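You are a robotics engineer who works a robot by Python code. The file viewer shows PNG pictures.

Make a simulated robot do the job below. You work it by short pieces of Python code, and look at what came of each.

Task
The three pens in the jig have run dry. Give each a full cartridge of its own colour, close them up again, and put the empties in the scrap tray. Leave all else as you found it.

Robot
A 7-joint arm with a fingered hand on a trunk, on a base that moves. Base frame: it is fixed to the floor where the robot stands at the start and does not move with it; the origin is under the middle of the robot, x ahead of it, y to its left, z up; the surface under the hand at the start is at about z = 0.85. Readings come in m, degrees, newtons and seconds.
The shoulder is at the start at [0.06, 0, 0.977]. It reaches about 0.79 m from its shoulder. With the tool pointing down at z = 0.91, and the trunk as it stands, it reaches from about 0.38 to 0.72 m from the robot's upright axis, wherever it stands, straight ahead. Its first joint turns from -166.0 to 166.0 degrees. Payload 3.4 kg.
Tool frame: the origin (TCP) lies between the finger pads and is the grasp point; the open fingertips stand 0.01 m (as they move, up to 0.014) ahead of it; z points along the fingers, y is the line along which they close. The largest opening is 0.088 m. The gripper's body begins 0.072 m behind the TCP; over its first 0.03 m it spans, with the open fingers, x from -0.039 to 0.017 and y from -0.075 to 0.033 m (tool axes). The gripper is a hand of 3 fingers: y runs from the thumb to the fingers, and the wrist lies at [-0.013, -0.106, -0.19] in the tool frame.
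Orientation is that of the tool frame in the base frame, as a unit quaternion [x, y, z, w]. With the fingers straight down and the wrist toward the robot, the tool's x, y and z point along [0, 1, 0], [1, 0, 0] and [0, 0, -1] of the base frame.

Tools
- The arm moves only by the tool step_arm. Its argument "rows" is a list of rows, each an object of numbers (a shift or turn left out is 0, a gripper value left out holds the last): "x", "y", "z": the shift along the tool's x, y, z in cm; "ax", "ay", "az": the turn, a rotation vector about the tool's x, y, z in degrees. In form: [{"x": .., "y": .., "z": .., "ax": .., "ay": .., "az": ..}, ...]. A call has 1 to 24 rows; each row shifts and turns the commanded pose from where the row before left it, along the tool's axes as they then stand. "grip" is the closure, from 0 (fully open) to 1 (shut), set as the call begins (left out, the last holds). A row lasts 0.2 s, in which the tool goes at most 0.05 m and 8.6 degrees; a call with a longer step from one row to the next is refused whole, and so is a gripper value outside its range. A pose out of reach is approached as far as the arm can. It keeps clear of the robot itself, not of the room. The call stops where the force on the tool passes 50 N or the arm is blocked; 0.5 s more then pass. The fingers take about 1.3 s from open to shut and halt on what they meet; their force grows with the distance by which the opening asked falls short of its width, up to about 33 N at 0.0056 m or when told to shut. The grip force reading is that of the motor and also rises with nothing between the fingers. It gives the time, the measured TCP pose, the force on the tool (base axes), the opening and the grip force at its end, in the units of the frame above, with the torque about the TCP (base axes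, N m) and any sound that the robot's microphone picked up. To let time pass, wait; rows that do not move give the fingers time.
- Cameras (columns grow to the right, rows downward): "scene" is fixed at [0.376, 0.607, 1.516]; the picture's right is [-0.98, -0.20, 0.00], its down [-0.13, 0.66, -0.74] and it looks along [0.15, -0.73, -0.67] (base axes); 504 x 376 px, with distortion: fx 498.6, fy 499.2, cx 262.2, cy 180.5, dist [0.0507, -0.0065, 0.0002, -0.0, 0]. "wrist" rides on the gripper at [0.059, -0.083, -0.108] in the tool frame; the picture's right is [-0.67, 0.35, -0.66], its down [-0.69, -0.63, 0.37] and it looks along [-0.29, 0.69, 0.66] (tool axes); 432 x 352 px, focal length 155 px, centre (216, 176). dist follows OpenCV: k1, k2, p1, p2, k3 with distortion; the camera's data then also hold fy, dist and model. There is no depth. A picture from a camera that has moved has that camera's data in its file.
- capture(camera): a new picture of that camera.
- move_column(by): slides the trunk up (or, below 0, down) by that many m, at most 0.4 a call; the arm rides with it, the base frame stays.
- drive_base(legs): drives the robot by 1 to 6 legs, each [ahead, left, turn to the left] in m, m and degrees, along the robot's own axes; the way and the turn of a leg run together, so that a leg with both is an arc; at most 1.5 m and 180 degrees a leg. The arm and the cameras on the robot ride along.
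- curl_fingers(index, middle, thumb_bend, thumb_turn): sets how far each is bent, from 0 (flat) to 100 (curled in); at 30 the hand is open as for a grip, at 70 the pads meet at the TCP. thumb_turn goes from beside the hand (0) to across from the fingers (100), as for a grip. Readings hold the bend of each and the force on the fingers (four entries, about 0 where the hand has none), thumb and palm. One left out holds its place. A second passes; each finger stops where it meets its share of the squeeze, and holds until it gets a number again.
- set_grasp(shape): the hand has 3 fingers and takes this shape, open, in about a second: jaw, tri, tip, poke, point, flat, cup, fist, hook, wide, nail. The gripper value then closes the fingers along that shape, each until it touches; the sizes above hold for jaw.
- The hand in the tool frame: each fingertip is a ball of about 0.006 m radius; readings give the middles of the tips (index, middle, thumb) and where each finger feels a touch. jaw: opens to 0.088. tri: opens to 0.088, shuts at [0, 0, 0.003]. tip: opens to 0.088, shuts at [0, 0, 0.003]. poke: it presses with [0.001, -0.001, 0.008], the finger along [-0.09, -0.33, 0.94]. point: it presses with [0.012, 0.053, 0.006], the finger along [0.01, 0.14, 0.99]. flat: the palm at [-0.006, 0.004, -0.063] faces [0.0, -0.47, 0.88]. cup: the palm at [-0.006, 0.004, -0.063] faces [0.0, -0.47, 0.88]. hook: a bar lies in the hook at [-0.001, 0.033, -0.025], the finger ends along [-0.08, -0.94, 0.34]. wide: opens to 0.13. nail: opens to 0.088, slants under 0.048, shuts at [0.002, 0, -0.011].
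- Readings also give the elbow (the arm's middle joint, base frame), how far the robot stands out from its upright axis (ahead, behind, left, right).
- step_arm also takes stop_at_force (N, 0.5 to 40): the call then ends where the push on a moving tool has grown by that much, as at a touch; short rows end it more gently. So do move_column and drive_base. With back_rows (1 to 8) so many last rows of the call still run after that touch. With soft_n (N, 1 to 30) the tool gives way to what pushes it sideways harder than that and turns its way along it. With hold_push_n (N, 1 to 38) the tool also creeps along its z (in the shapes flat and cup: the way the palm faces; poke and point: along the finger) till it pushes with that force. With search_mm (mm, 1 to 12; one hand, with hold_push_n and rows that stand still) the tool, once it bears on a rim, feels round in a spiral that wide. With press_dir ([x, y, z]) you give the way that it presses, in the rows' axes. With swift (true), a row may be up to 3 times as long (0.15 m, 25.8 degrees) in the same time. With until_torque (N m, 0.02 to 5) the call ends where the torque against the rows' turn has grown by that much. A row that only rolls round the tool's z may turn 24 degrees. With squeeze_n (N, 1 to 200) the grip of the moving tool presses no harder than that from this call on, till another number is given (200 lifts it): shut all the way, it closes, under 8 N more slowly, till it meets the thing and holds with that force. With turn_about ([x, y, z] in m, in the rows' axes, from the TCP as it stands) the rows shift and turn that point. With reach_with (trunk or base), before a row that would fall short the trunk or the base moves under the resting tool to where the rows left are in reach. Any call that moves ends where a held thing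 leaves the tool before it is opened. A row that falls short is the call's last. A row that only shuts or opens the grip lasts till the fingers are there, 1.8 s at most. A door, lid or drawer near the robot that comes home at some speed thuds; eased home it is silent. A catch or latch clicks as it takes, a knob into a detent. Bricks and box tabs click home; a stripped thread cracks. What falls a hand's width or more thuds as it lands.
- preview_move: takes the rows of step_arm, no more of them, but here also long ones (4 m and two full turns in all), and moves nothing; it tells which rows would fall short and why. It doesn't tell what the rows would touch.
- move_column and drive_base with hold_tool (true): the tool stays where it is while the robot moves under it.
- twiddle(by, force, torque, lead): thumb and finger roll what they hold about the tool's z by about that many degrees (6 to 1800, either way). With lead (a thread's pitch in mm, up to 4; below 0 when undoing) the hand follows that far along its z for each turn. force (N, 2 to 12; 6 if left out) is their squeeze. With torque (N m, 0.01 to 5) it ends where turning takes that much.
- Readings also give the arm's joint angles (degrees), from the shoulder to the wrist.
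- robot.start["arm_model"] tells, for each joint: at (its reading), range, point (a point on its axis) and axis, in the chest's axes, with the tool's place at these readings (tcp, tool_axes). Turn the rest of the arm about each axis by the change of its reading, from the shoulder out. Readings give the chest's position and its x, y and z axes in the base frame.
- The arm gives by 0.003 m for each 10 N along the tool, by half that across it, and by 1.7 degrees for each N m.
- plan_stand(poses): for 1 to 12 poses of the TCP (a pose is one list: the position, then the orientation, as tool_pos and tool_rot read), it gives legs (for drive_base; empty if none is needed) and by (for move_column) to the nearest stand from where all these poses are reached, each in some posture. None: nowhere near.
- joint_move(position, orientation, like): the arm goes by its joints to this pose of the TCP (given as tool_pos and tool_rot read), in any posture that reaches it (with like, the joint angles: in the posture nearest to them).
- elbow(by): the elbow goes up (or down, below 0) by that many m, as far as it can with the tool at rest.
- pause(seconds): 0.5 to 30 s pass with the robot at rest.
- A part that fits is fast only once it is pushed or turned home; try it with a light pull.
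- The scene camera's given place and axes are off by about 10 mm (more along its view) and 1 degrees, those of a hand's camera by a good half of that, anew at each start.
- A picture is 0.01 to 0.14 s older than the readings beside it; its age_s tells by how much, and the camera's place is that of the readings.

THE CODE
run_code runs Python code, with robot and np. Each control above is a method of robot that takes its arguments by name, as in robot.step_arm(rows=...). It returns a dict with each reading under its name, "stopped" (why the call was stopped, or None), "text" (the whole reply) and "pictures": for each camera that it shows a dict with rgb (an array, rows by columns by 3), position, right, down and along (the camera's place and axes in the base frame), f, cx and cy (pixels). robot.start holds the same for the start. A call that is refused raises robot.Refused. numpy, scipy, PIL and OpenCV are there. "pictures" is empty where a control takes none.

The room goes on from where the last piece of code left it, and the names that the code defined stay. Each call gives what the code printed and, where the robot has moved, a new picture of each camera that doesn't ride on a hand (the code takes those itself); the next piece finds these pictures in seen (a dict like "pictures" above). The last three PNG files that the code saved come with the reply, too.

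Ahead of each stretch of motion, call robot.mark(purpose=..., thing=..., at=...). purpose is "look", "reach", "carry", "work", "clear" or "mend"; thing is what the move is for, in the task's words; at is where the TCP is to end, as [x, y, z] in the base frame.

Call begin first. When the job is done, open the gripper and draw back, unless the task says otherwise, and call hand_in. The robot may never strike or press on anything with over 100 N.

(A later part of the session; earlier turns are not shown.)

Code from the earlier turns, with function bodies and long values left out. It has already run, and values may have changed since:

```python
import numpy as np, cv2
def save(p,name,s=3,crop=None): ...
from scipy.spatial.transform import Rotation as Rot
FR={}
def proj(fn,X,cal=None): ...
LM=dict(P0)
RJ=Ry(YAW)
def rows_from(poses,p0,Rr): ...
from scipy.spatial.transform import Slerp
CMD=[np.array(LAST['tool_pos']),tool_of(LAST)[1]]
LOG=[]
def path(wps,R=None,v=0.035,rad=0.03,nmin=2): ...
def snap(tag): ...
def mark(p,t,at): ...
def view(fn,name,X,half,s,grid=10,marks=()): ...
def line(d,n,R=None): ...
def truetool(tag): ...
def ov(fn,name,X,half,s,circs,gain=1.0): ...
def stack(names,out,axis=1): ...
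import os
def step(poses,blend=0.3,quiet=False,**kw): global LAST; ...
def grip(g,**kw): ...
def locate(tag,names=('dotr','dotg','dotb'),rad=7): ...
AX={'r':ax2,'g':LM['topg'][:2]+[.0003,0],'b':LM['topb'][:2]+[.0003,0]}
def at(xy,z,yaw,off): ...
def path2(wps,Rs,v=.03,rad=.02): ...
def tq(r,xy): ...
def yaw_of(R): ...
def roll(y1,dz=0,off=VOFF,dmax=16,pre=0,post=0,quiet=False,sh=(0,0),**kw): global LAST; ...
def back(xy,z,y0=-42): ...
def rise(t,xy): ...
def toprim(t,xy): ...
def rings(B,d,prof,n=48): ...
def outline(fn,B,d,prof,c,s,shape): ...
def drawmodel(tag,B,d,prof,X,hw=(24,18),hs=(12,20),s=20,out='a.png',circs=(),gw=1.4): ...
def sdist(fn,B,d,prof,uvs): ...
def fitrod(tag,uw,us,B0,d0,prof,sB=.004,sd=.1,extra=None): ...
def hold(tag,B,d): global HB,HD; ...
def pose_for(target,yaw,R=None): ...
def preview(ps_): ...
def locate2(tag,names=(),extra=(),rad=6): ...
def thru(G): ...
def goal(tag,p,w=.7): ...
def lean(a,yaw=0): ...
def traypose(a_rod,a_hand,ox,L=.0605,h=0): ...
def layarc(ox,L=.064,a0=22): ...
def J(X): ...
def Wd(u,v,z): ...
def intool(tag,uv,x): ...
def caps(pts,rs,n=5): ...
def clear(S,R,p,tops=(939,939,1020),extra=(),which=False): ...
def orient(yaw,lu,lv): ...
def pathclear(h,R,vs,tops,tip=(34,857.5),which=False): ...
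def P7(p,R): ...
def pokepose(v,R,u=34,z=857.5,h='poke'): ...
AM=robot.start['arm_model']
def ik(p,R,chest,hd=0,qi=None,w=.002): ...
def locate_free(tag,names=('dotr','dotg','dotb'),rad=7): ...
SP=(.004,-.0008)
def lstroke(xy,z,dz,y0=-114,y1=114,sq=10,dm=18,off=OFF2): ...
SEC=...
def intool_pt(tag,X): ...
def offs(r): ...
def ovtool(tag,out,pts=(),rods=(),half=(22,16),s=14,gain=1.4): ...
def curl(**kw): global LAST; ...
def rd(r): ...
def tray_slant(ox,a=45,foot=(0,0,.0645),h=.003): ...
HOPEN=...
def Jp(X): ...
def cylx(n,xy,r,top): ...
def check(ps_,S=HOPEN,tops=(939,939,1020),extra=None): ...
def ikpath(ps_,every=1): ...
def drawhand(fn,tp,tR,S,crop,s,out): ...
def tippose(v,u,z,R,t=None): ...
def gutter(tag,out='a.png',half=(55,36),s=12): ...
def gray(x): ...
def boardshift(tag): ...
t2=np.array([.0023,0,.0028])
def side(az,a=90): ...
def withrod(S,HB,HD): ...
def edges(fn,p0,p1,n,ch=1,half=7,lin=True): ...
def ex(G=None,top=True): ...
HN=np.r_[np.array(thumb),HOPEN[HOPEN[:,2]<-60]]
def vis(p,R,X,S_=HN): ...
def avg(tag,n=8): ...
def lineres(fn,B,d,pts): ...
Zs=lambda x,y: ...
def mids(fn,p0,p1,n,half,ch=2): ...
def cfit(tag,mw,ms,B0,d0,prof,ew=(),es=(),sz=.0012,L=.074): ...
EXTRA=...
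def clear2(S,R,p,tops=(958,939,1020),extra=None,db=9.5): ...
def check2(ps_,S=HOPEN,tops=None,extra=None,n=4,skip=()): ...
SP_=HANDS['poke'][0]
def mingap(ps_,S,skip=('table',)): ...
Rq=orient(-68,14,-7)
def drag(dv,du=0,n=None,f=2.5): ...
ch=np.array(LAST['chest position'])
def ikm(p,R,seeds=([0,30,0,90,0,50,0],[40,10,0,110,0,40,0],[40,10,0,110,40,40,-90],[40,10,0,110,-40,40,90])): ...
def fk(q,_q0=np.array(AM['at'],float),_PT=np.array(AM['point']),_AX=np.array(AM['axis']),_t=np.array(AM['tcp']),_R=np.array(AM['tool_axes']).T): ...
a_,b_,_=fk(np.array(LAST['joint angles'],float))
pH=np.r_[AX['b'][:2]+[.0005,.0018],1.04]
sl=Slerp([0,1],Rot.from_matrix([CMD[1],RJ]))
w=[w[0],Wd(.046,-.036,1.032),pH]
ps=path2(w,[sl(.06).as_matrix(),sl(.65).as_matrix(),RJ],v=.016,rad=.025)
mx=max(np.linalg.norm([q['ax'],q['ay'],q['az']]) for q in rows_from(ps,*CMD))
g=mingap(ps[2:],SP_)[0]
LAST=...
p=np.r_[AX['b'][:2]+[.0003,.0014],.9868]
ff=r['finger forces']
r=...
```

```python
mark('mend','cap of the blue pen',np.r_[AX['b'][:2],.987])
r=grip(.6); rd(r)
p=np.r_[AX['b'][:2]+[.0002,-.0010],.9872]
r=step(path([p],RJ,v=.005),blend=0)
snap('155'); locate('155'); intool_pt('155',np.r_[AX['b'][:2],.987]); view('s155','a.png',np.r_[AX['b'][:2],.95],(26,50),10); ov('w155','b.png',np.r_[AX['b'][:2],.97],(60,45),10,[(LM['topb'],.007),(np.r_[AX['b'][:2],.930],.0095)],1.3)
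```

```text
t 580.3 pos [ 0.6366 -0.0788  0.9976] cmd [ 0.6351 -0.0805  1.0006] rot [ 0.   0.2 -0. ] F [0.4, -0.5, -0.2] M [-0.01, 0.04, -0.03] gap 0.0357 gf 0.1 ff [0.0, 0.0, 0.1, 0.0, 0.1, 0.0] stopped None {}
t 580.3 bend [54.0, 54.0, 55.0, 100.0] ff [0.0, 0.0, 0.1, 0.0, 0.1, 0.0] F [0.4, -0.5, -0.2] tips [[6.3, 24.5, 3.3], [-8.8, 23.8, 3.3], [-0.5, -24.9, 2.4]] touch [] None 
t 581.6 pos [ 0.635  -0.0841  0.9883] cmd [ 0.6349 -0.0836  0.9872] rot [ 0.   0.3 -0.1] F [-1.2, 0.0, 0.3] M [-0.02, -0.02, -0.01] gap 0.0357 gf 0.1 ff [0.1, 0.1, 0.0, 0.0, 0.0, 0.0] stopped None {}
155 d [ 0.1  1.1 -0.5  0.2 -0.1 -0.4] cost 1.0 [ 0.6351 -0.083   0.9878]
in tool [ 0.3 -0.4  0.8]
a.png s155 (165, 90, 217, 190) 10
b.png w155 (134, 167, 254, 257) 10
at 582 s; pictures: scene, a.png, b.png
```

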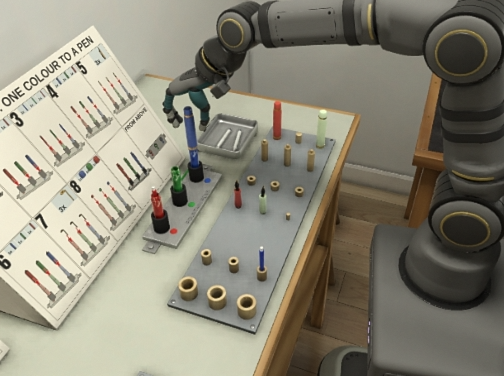

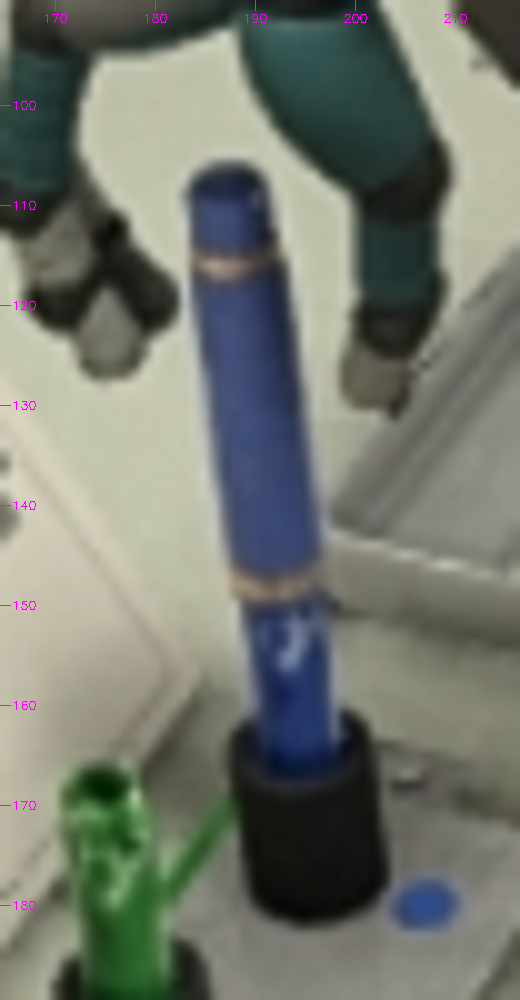

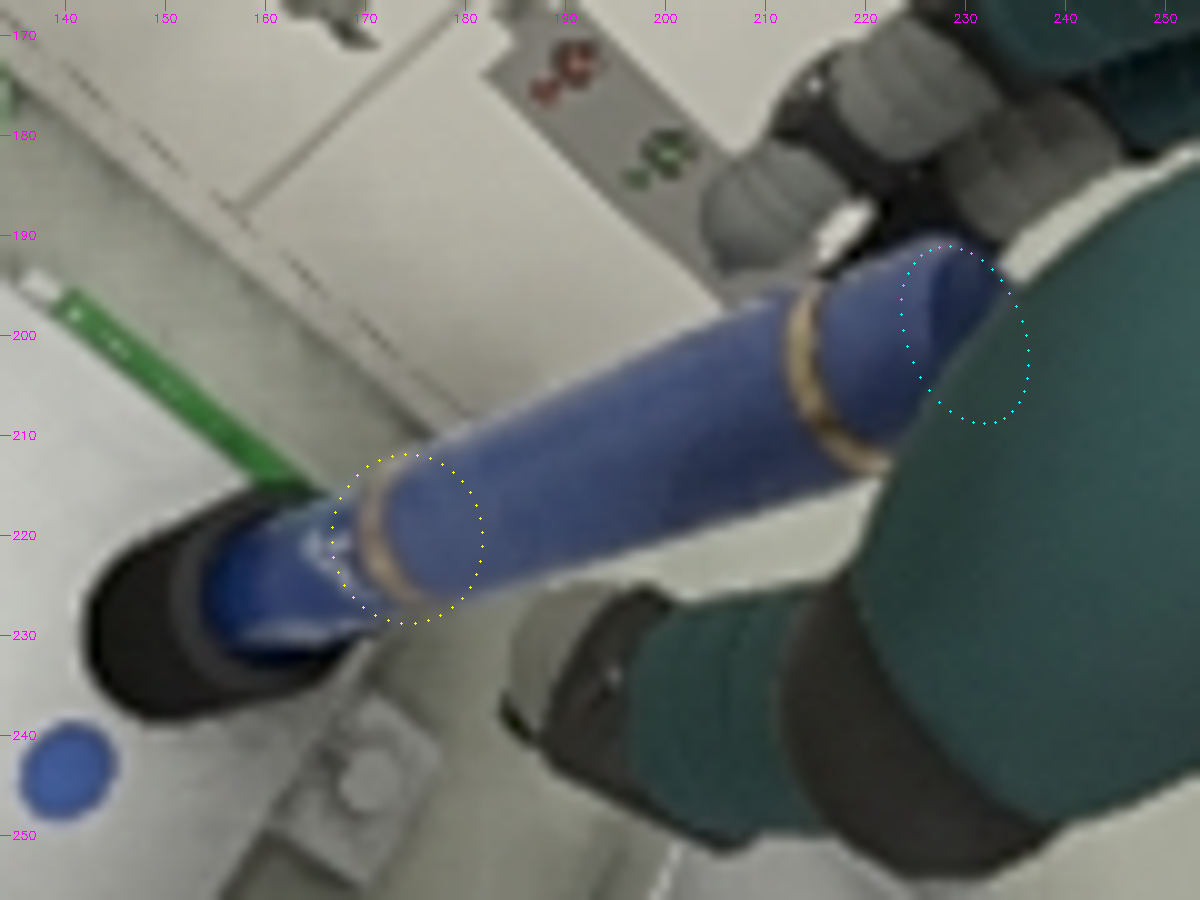

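```python
mark('work','cap of the blue pen',CMD[0]+[0,0,.088])
r=grip(1.0,squeeze_n=13); rd(r); ff=r['finger forces']
if min(ff[0],ff[1])>2 and ff[4]>5 and np.linalg.norm(r['wrist_force'])<4:
    r=step(line([0,0,.014],4),stop_at_force=12,blend=0); rd(r); ff=r['finger forces']
    if min(ff[0],ff[1])>2 and ff[4]>5 and np.linalg.norm(r['wrist_force'])<3:
        r=step(path([np.r_[CMD[0][:2],1.075]],v=.018),blend=0); rd(r)
snap('156'); view('s156','a.png',np.r_[AX['b'][:2],1.0],(30,60),8); ov('w156','b.png',np.r_[AX['b'][:2],1.02],(60,45),10,[],1.3)
```

```text
t 583.2 pos [ 0.6351 -0.0839  0.9882] cmd [ 0.6349 -0.0836  0.9872] rot [ 0.   0.2 -0. ] F [0.3, -0.1, 0.1] M [0.0, 0.02, 0.01] gap 0.011 gf 9.5 ff [5.6, 1.9, 0.1, 0.0, 7.4, 0.1] stopped None {}
t 583.2 bend [65.0, 67.0, 64.0, 100.0] ff [5.6, 1.9, 0.1, 0.0, 7.4, 0.1] F [0.3, -0.1, 0.1] tips [[5.4, 12.1, 4.4], [-10.1, 8.7, 3.1], [0.7, -12.6, 2.1]] touch [[4.0, 9.1, 3.9], [-7.2, 5.5, 2.4], [-0.4, -8.7, 1.9]] None 
a.png s156 (158, 57, 218, 177) 8
b.png w156 (169, 153, 289, 243) 10
at 583 s; pictures: scene, a.png, b.png
```

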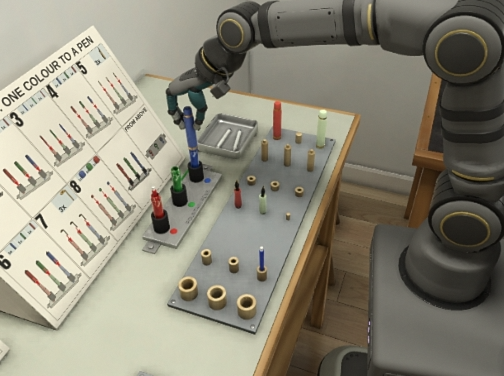

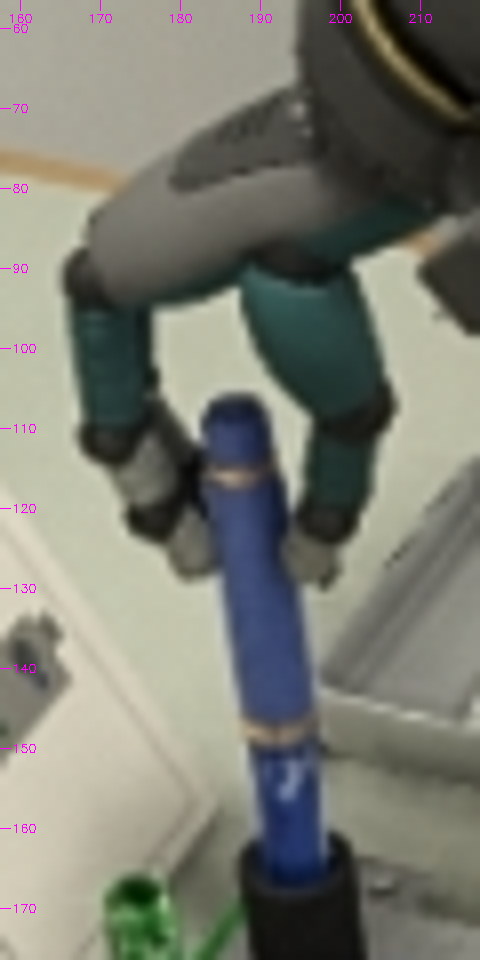

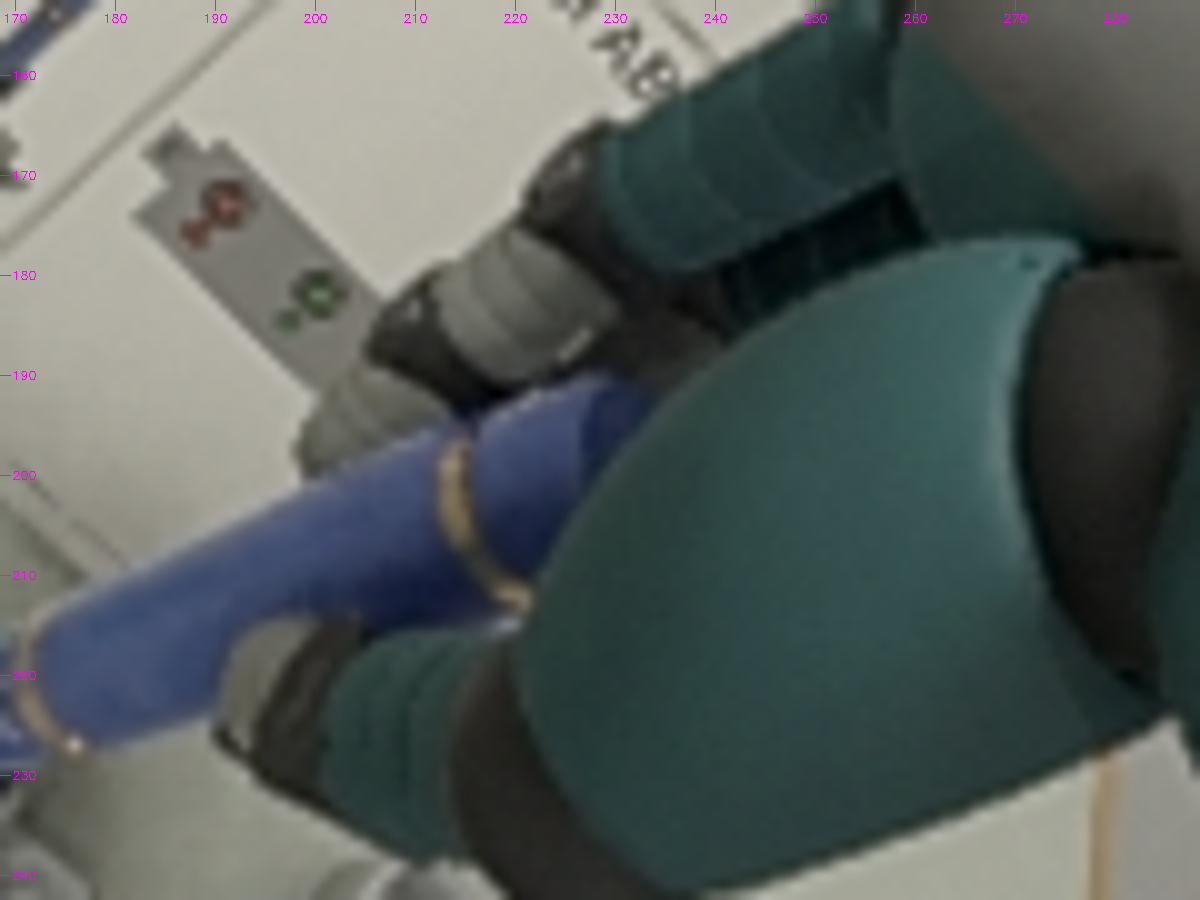

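```python
r=step(line([0,0,.014],4),stop_at_force=12,blend=0,squeeze_n=10); rd(r); ff=r['finger forces']
if min(ff[0],ff[1])>1.2 and ff[4]>4 and np.linalg.norm(r['wrist_force'])<3:
    r=step(path([np.r_[CMD[0][:2],1.075]],v=.018),blend=0); rd(r)
snap('157'); locate('157'); tp,tR=truetool('157')
CAP=np.array([[0,.0082],[.004,.0085],[.06,.0085],[.075,.0078],[.089,.0068]])
drawmodel('157',tp+tR@[0,0,.0575],-tR[:,2],CAP,tp+tR@[0,0,.03],hw=(44,32),hs=(22,46),s=11)
```

```text
t 584.6 pos [ 0.6345 -0.0833  1.0014] cmd [ 0.6349 -0.0836  1.0012] rot [-0.1  0.2 -0. ] F [0.3, -0.8, 0.1] M [0.04, 0.05, -0.03] gap 0.0107 gf 8.4 ff [6.3, 2.2, 0.1, 0.0, 7.6, 0.1] stopped None {}
t 584.6 bend [65.0, 68.0, 63.0, 100.0] ff [6.3, 2.2, 0.1, 0.0, 7.6, 0.1] F [0.3, -0.8, 0.1] tips [[6.0, 10.8, 3.3], [-8.5, 8.9, 2.7], [0.1, -13.4, 2.0]] touch [[4.0, 7.1, 2.4], [-6.0, 6.0, 2.8], [-0.3, -10.3, 1.9]] None 
t 586.3 pos [ 0.6343 -0.0848  1.0756] cmd [ 0.6349 -0.0836  1.075 ] rot [ 0.   0.2 -0. ] F [0.0, 0.8, -0.1] M [0.03, 0.04, 0.0] gap 0.0092 gf 10.0 ff [7.5, 3.2, 0.0, 0.0, 9.5, 0.0] stopped None {}
t 586.3 bend [65.0, 68.0, 64.0, 100.0] ff [7.5, 3.2, 0.0, 0.0, 9.5, 0.0] F [0.0, 0.8, -0.1] tips [[6.0, 10.8, 3.3], [-9.5, 8.2, 2.9], [-0.3, -12.9, 3.2]] touch [[3.2, 7.7, 4.3], [-6.6, 6.6, 3.4], [-0.1, -8.9, 2.8]] None 
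157 d [-0.  -1.  -0.3 -0.6  0.   0.2] cost 0.8 [ 0.6343 -0.0858  1.0753]
c1.png w157 (145, 184, 233, 248) 11
c2.png s157 (164, 48, 208, 140) 11
at 586 s; pictures: scene, a.png
```

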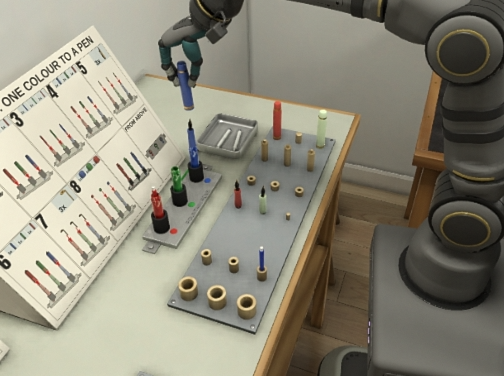

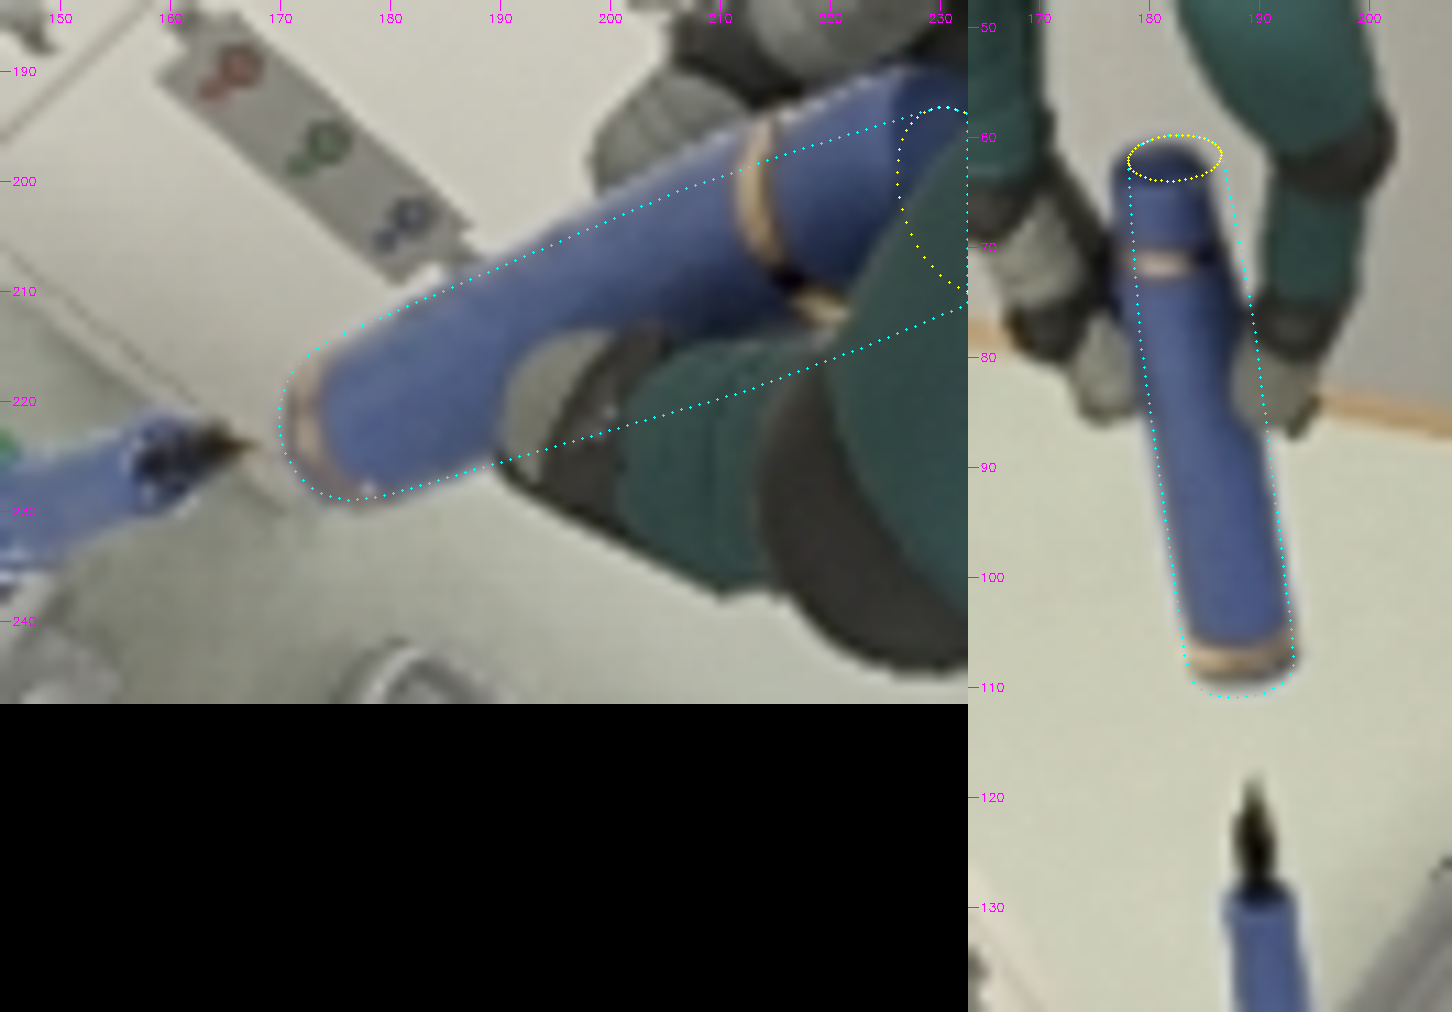

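```python
HB=np.array([0.,0.,.0565]); HD=np.array([.025,.01,-1.]); HD/=np.linalg.norm(HD)
def withcap(S,HB,HD,r=8.5,L=.085): return np.r_[S,[np.r_[(HB+HD*s_)*1000,r] for s_ in np.linspace(r/1000,L,12)]]
TOPS=[958,939,996]
pK,RK=pose_for(np.r_[LM['kp2'][:2],.8784+.007],-75)
ps=path([Wd(-.125,-.205,1.055),pK+[0,0,.05],pK],RK,v=.03,rad=.04); print(len(ps))
g=check2(ps,withcap(HOPEN,HB,HD)); preview(ps)
if g>8:
    mark('carry','cap of the blue pen',pK)
    r=step(ps,squeeze_n=8); rd(r)
    snap('158'); tp,tR=truetool('158')
    drawmodel('158',tp+tR@HB,tR@HD,CAP,tp+tR@HB+[0,0,.012],hw=(40,30),hs=(24,40),s=12,circs=[(LM['kp2'],.0055)]); save(FR['w158']['p'],'b.png',2.5)
```

```text
16
[(21.7, 'pen2', [0, 0, 48], 0), (22.3, 'grncap', [-9, 4, 2], 15), (23.9, 'redcap', [0, 0, 48], 11), (28.4, 'plate', [0, 0, 48], 15)]
every row is in reach
fingertips at the last pose, as now bent (base frame): [[0.458, -0.242, 0.938], [0.443, -0.242, 0.939], [0.451, -0.219, 0.939]]
t 590.1 pos [ 0.4496 -0.2324  0.9433] cmd [ 0.4515 -0.2325  0.9423] rot [  0.5  -1.2 -75. ] F [0.4, -0.3, 0.0] M [-0.01, 0.01, -0.02] gap 0.0097 gf 7.9 ff [6.4, 2.6, 0.0, 0.1, 7.8, 0.1] stopped None {}
t 590.1 bend [65.0, 68.0, 64.0, 100.0] ff [6.4, 2.6, 0.0, 0.1, 7.8, 0.1] F [0.4, -0.3, 0.0] tips [[6.0, 10.8, 3.3], [-8.7, 8.5, 3.3], [0.2, -14.5, 2.5]] touch [[4.1, 8.0, 3.2], [-6.3, 5.8, 3.4], [0.2, -8.6, 3.6]] None 
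c1.png w158 (141, 189, 221, 249) 12
c2.png s158 (276, 85, 324, 165) 12
at 590 s; pictures: scene, a.png, b.png
```

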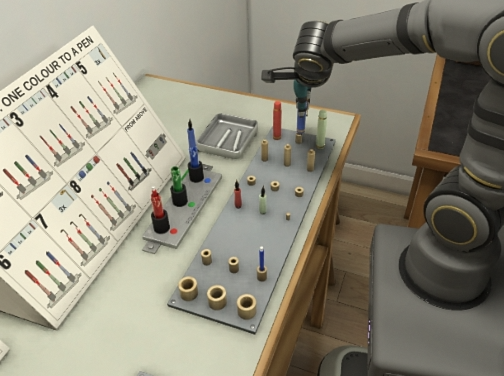

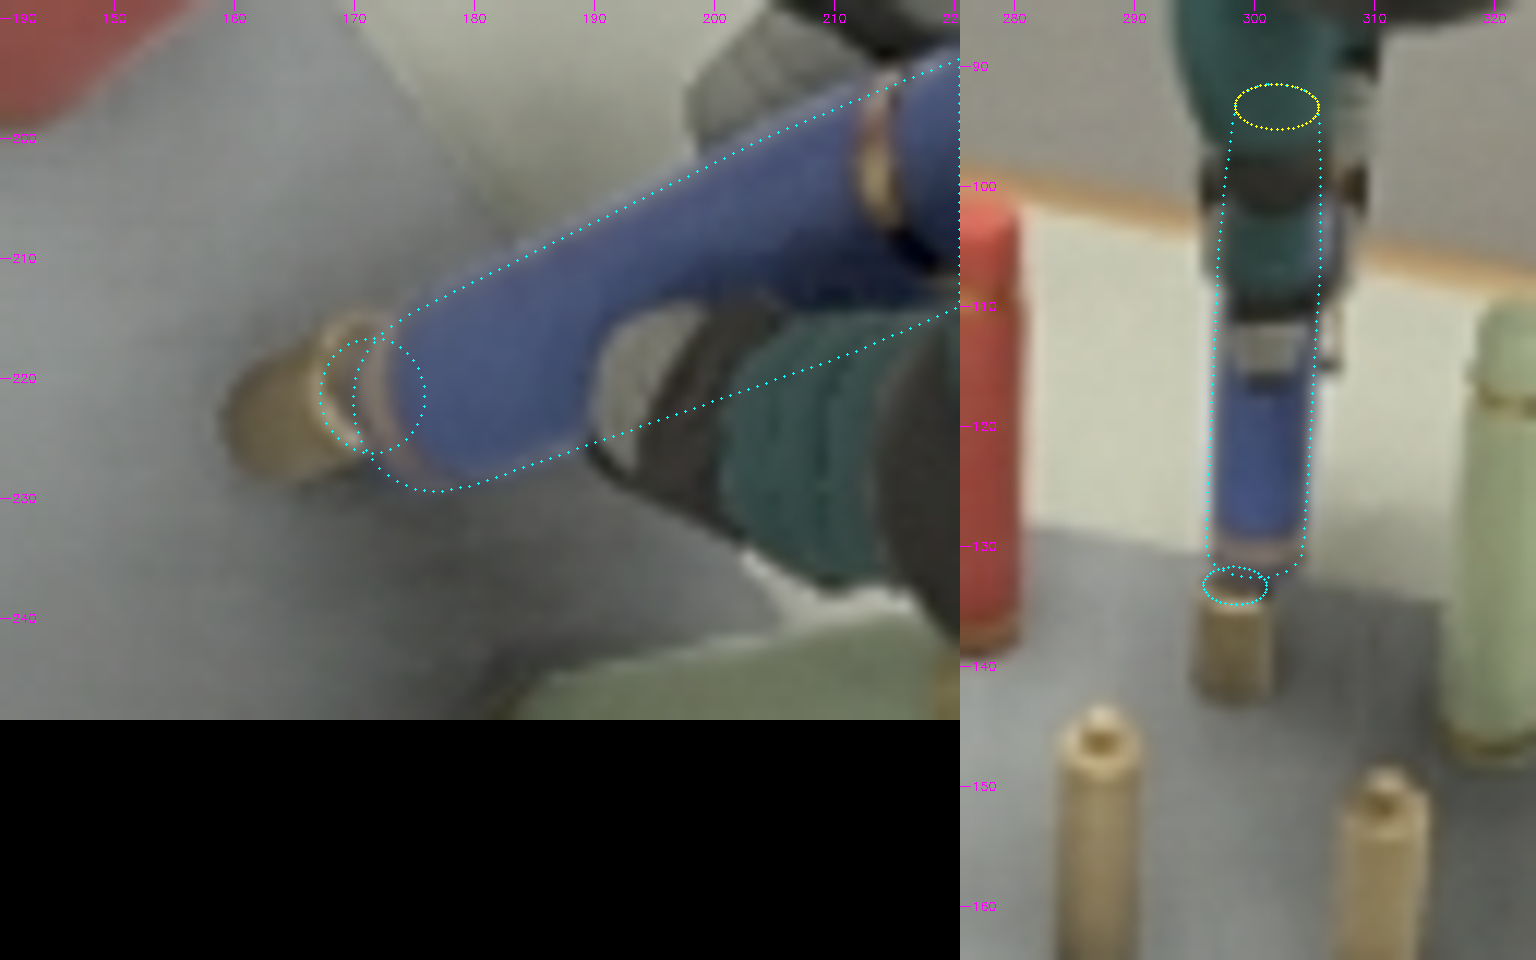

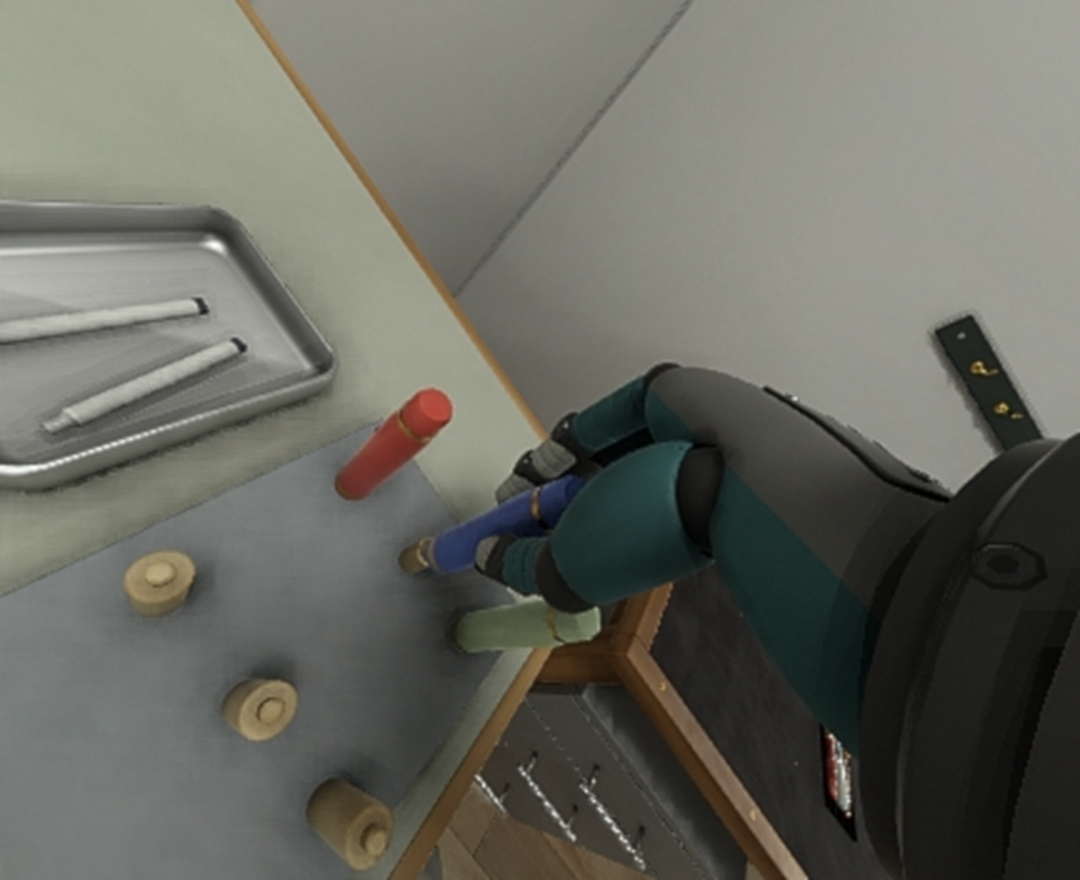

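```python
e=LM['kp2']-(tp+tR@HB); print(e); p=CMD[0]+[e[0]-.0002,e[1],0]; p=0.5*(p+tp+[e[0]+.0007,e[1],0])
ps=[(np.r_[p[:2],z],CMD[1]) for z in (.941,.938,.935,.931,.926,.921,.917,.914,.9115,.9095)]
mark('carry','cap of the blue pen',np.r_[p[:2],.913])
r=step(ps,stop_at_force=3,blend=0); rd(r)
snap('159'); tp,tR=truetool('159')
drawmodel('159',tp+tR@HB,tR@HD,CAP,tp+tR@HB+[0,0,.022],hw=(40,30),hs=(24,40),s=12,circs=[(LM['kp2'],.0055)])
```

```text
[ 0.003  -0.0003 -0.0084]
t 592.9 pos [ 0.4539 -0.2323  0.9123] cmd [ 0.4538 -0.2328  0.9123] rot [  0.8  -1.3 -74.9] F [-0.1, 0.5, 1.6] M [-0.01, 0.0, -0.01] gap 0.0097 gf 7.9 ff [6.8, 3.1, 0.0, 0.0, 7.8, 0.1] stopped stopped in row 10: the force on the tool changed by as much as was asked; the commanded pose now lies on the row's line, as far along as the tool got {}
t 592.9 bend [65.0, 68.0, 64.0, 100.0] ff [6.8, 3.1, 0.0, 0.0, 7.8, 0.1] F [-0.1, 0.5, 1.6] tips [[6.0, 10.8, 3.3], [-8.7, 8.5, 3.3], [0.0, -12.5, 3.2]] touch [[3.4, 7.7, 2.7], [-6.0, 6.0, 3.1], [0.2, -8.9, 3.0]] stopped in row 10: the force on the tool changed by as much as was asked; the commanded pose now lies on the row's line, as far along as the tool got 
c1.png w159 (146, 186, 226, 246) 12
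c2.png s159 (273, 93, 321, 173) 12
at 593 s; pictures: scene, a.png
```

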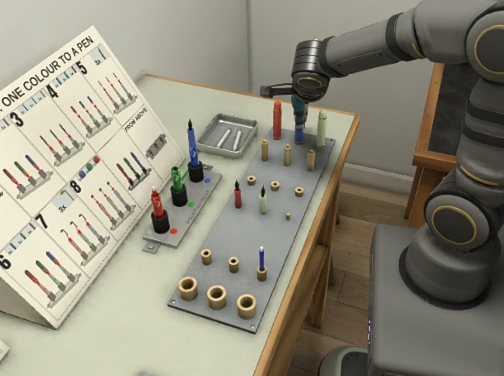

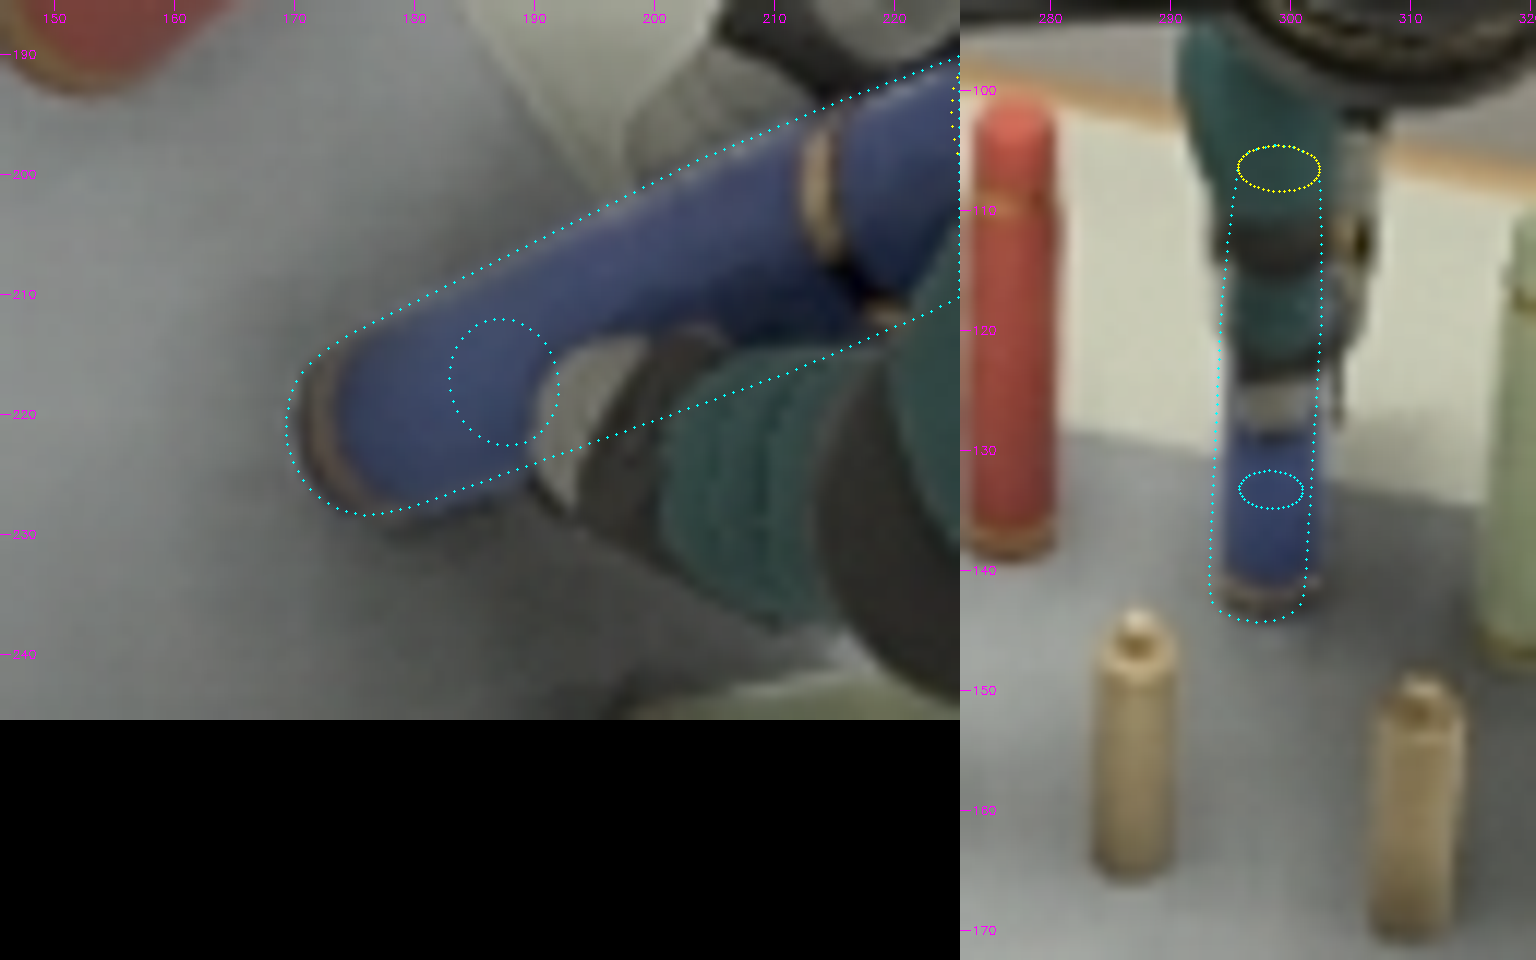

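```python
BCAP=(np.array(r['tool_pos']),CMD[1].copy()); print(SP)
EXTRA.append(('blucap',*J(LM['kp2'])[:2],11,948))
mark('clear','cap of the blue pen',CMD[0]+[0,0,.06])
r=grip(.64); rd(r)
pL,RL=at(AX['b'][:2],.956,-30,SP)
ps=path([CMD[0]+[0,0,.07],Wd(-.06,-.13,1.03),pL+[0,0,.072],pL],RL,v=.03,rad=[.025,.04,.02]); print(len(ps))
HO=HOPEN.copy(); k=HO[:,2]>-30; HO[k,1]+=np.sign(HO[k,1])*np.clip((HO[k,2]+45)/47,0,1)*15
print([mingap([x],HO) for x in ps]); g=mingap(ps,HO)[0]
if g>4:
    mark('reach','section of the blue pen',pL)
    r=step(ps,squeeze_n=32); rd(r)
    snap('160'); locate('160'); intool_pt('160',np.r_[AX['b'][:2],.956])
    ovtool('160','a.png',[(np.array(x)*1000,6) for x in r['fingertips']],half=(44,34),s=12)
```

```text
(0.004, -0.0008)
t 594.2 pos [ 0.4535 -0.2322  0.9121] cmd [ 0.4538 -0.2328  0.9123] rot [  0.8  -1.3 -74.9] F [0.4, -0.6, 0.7] M [0.0, -0.05, 0.03] gap 0.0288 gf 0.1 ff [0.0, 0.1, 0.0, 0.0, 0.0, 0.1] stopped None {}
t 594.2 bend [55.0, 56.0, 57.0, 100.0] ff [0.0, 0.1, 0.0, 0.0, 0.0, 0.1] F [0.4, -0.6, 0.7] tips [[5.3, 22.1, 3.5], [-9.0, 20.5, 2.6], [-0.7, -23.8, 2.8]] touch [] None 
18
[(3.8, 'blucap'), (3.8, 'blucap'), (3.8, 'blucap'), (13.4, 'blucap'), (29.1, 'blucap'), (38.4, 'redcap'), (48.6, 'redcap'), (65.0, 'redcap'), (87.2, 'redcap'), (84.3, 'pen2'), (60.1, 'pen2'), (39.7, 'pen2'), (27.6, 'pen2'), (13.1, 'pen2'), (7.9, 'pen2'), (7.7, 'pen2'), (7.6, 'pen2'), (7.5, 'pen2')]
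at 594 s; pictures: scene
```

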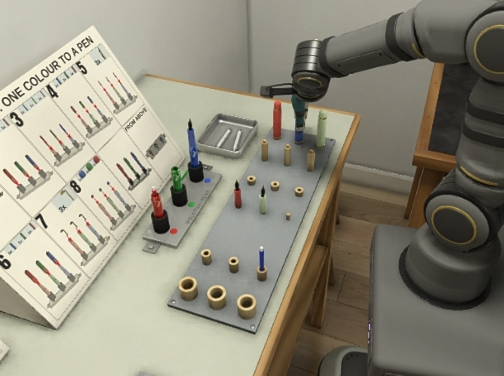

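```python
mark('reach','section of the blue pen',pL)
r=step(ps,squeeze_n=32); rd(r)
snap('160'); locate('160'); intool_pt('160',np.r_[AX['b'][:2],.956])
ovtool('160','a.png',[(np.array(x)*1000,6) for x in r['fingertips']],half=(44,34),s=12)
for tg in [k[1:] for k in FR if k[0]=='w']:
    f=FR['w'+tg]
    if abs(f['tp'][0]-.646)<.002 and abs(f['tp'][2]-.956)<.002 and abs(yaw_of(f['tR'])+30)<3: print(tg,end=' '); intool_pt(tg,np.r_[AX['g'][:2],.956])
```

```text
t 598.4 pos [ 0.634  -0.086   0.9552] cmd [ 0.6332 -0.0861  0.9558] rot [ -0.1   0.3 -30.3] F [-0.3, -0.8, 0.3] M [-0.01, 0.01, 0.0] gap 0.029 gf 0.0 ff [0.0, 0.0, 0.0, 0.0, 0.1, 0.1] stopped None {}
t 598.4 bend [55.0, 56.0, 57.0, 100.0] ff [0.0, 0.0, 0.0, 0.0, 0.1, 0.1] F [-0.3, -0.8, 0.3] tips [[5.3, 22.1, 3.5], [-9.0, 20.5, 2.6], [-0.7, -23.8, 2.8]] touch [] None 
Traceback (most recent call last):
  File "code256", line 3, in <module>
    snap('160'); locate('160'); intool_pt('160',np.r_[AX['b'][:2],.956])
                 ~~~~~~^^^^^^^
  File "code28", line 18, in locate
    fn='w'+tag; f=FR[fn]; f['d']=np.zeros(6); uv=[blob(fn,proj(fn,LM[n])[0],rad,'rgb'.index(n[3])) for n in names]
                                                  ~~~~^^^^^^^^^^^^^^^^^^^^^^^^^^^^^^^^^^^^^^^^^^^^
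  File "code15", line 6, in blob
    hi=np.percentile(sc[m],90); lo=np.percentile(sc[m],15); w=np.clip((sc-lo)/(hi-lo)-.2,0,.6)*m
IndexError: index -1 is out of bounds for axis 0 with size 0
at 598 s; pictures: scene
```

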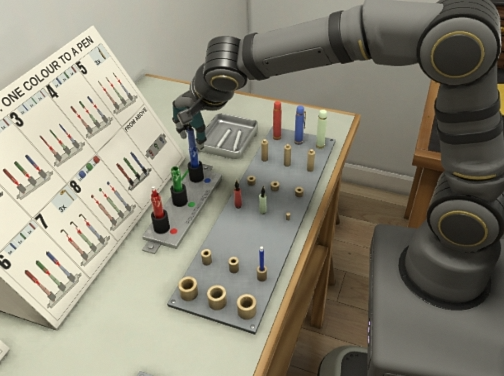

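```python
def loc(tag,names=('dotr','dotg','dotb')):
    fn='w'+tag; FR[fn]['d']=np.zeros(6); ok=[]; im=FR[fn]['p']['rgb'].astype(float)
    for n in names:
        u,v=proj(fn,LM[n])[0]
        if 9<u<423 and 9<v<343:
            c=im[int(v+.5)-1:int(v+.5)+2,int(u+.5)-1:int(u+.5)+2].mean((0,1)); k='rgb'.index(n[3]); o=np.delete(c,k)
            if c[k]>1.3*o.max() and c[k]>35: ok.append(n)
    print(ok,end=' ')
    if ok: locate(tag,tuple(ok))
loc('160'); intool_pt('160',np.r_[AX['b'][:2],.956])
ovtool('160','a.png',[(np.array(x)*1000,6) for x in r['fingertips']],half=(60,44),s=9)
tp,tR=truetool('160'); drawmodel('160',np.r_[AX['b'][:2],.939],np.array([0,0,1.]),SEC,np.r_[AX['b'][:2],.95],hw=(36,28),hs=(16,26),s=15,out='b.png'); print(SEC)
for tg in [k[1:] for k in FR if k[0]=='w']:
    f=FR['w'+tg]
    if abs(f['tp'][0]-.646)<.002 and abs(f['tp'][2]-.956)<.002 and abs(yaw_of(f['tR'])+30)<3: print(tg,end=' '); intool_pt(tg,np.r_[AX['g'][:2],.956])
```

```text
['dotg', 'dotb'] 160 d [-0.4  0.4  0.1  0.1  0.1  0.1] cost 0.2 [ 0.6336 -0.0856  0.9553]
in tool [ 3.1 -1.1 -0.7]
a.png w160 (143, 165, 263, 253) 9
c1.png w160 (164, 180, 236, 236) 15
c2.png s160 (175, 114, 207, 166) 15
[[0.     0.0051]
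 [0.003  0.0051]
 [0.0031 0.0062]
 [0.008  0.0065]
 [0.014  0.0062]
 [0.022  0.0056]
 [0.031  0.0052]
 [0.037  0.0054]
 [0.0415 0.0057]]
97 in tool [ 3.3 -2.   0.4]
at 598 s; pictures: a.png, b.png
```

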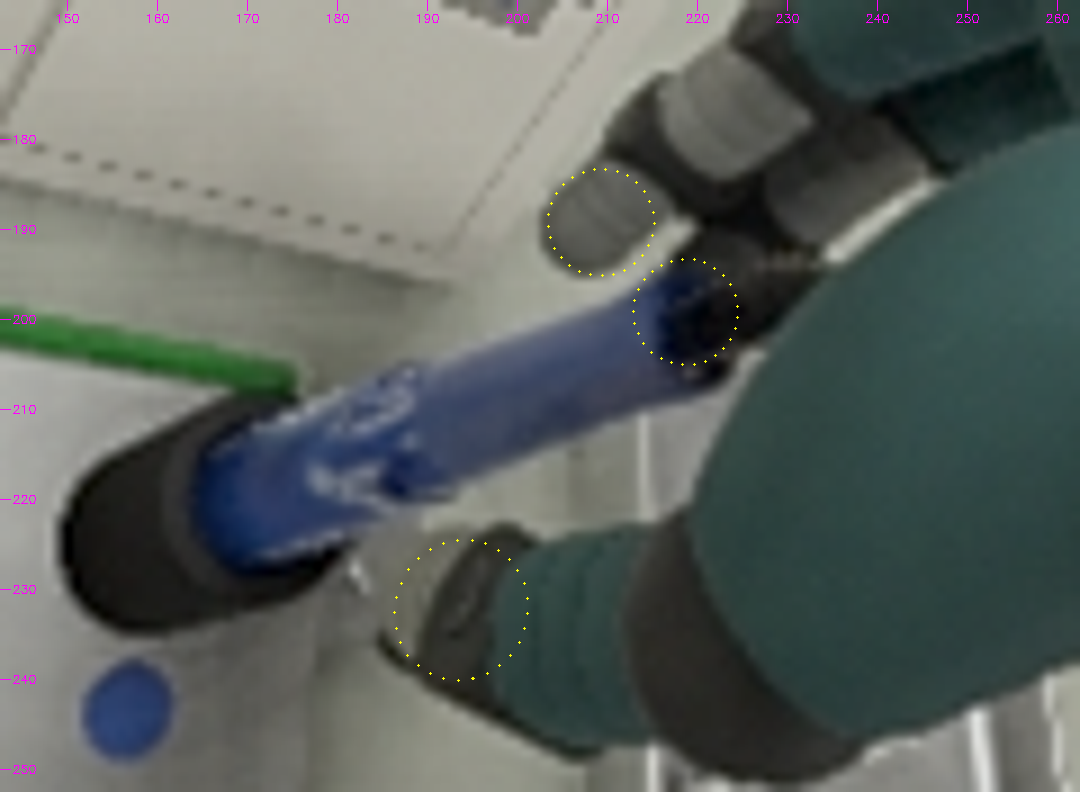

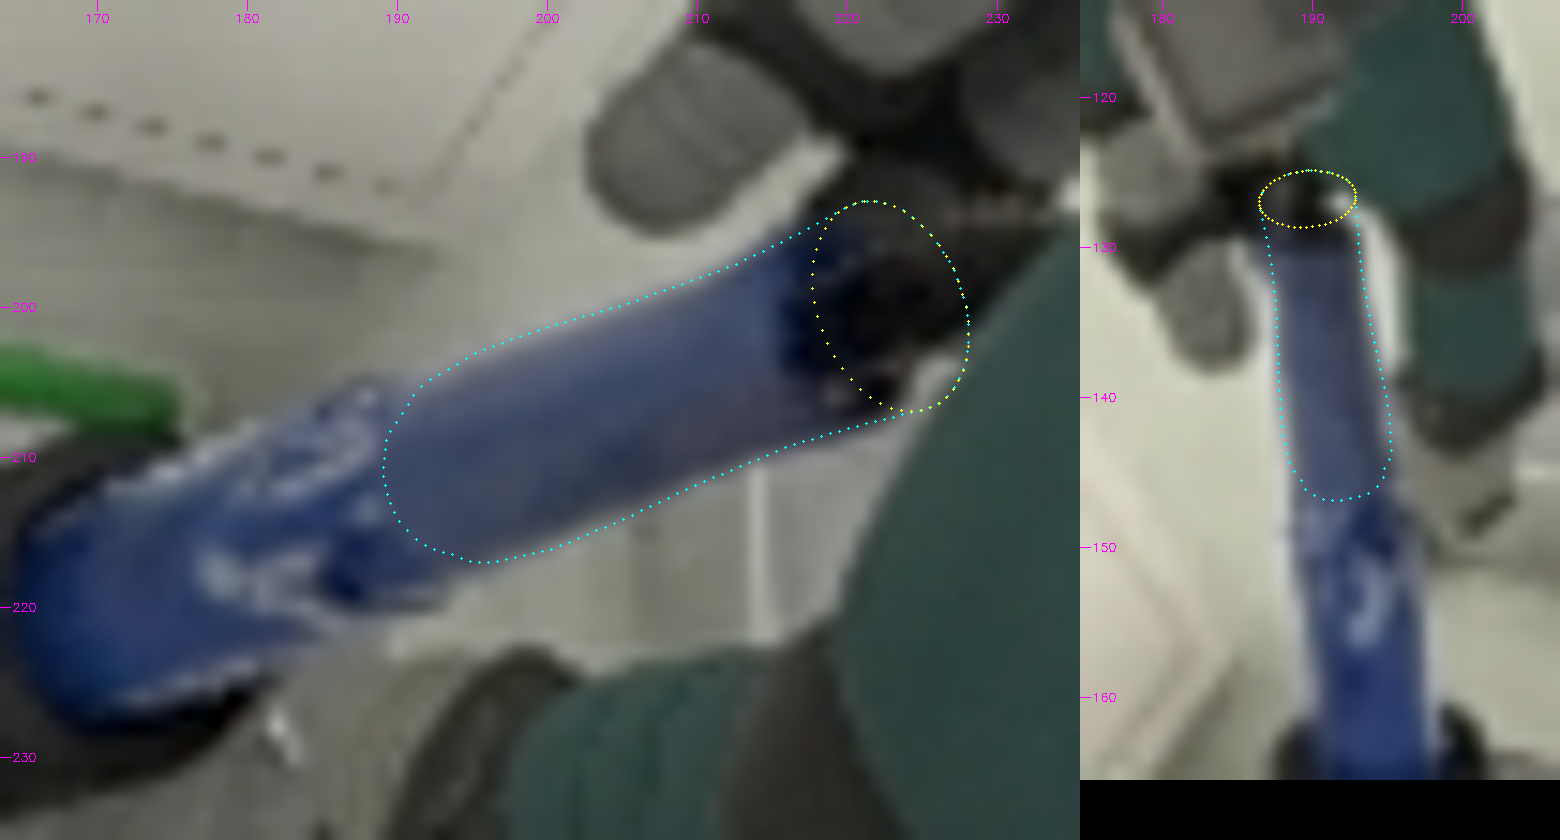

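```python
mark('work','section of the blue pen',CMD[0])
r=curl(index=80,middle=45,thumb_bend=70); ff=r['finger forces']
if min(ff[0],ff[4])>10:
    r=roll(38,off=(.003,-.001),dmax=23); rd(r); print(tq(r,AX['b'][:2]))
snap('161'); loc('161'); intool_pt('161',np.r_[AX['b'][:2],.956])
pr=lambda tag,n:view('s'+tag,n,np.r_[AX['b'][:2],.975],(16,24),20)
pr('159','c1.png'); pr('161','c2.png'); stack(['c1.png','c2.png'],'a.png'); os.remove('c1.png'); os.remove('c2.png')
ovtool('161','b.png',[(np.array(x)*1000,6) for x in r['fingertips']],half=(44,34),s=12)
```

```text
t 599.7 bend [71.0, 45.0, 69.0, 100.0] ff [12.9, 0.0, 0.0, 0.0, 13.1, 0.1] F [3.3, 3.2, -0.1] tips [[7.3, 5.8, 0.8], [-9.5, 33.2, 2.8], [-2.7, -10.4, 3.1]] touch [[5.0, 3.9, 1.8], None, [-1.1, -6.0, 2.3]] None 
t 601.0 pos [ 0.633  -0.0818  0.9507] cmd [ 0.6358 -0.0859  0.9558] rot [-0.   1.8 19.2] F [-0.7, 3.9, 0.4] M [-0.03, -0.01, 0.0] gap 0.0002 gf 0.5 ff [0.3, 0.1, 0.0, 0.0, 0.1, 0.0] stopped stopped in row 4: the held thing left the tool; the commanded pose is now the measured one {}
t 601.0 bend [77.0, 45.0, 68.0, 100.0] ff [0.3, 0.1, 0.0, 0.0, 0.1, 0.0] F [-0.7, 3.9, 0.4] tips [[3.5, -6.9, -5.9], [-9.1, 32.5, 3.1], [-2.7, -10.1, 3.1]] touch [] stopped in row 4: the held thing left the tool; the commanded pose is now the measured one 
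('torque about pen -0.006', 'F tool', array([ 4. , -0. , -0.4]), 'pen in tool', array([-1.1,  1.6]))
['dotr', 'dotg', 'dotb'] 161 d [-0.4 -0.2 -0.1 -0.4  0.2  2.5] cost 4.0 [ 0.6326 -0.082   0.9506]
in tool [-1.   1.8 -5.4]
c1.png s159 (173, 105, 205, 153) 20
c2.png s161 (173, 105, 205, 153) 20
b.png w161 (160, 177, 248, 245) 12
at 601 s; pictures: scene, a.png, b.png
```

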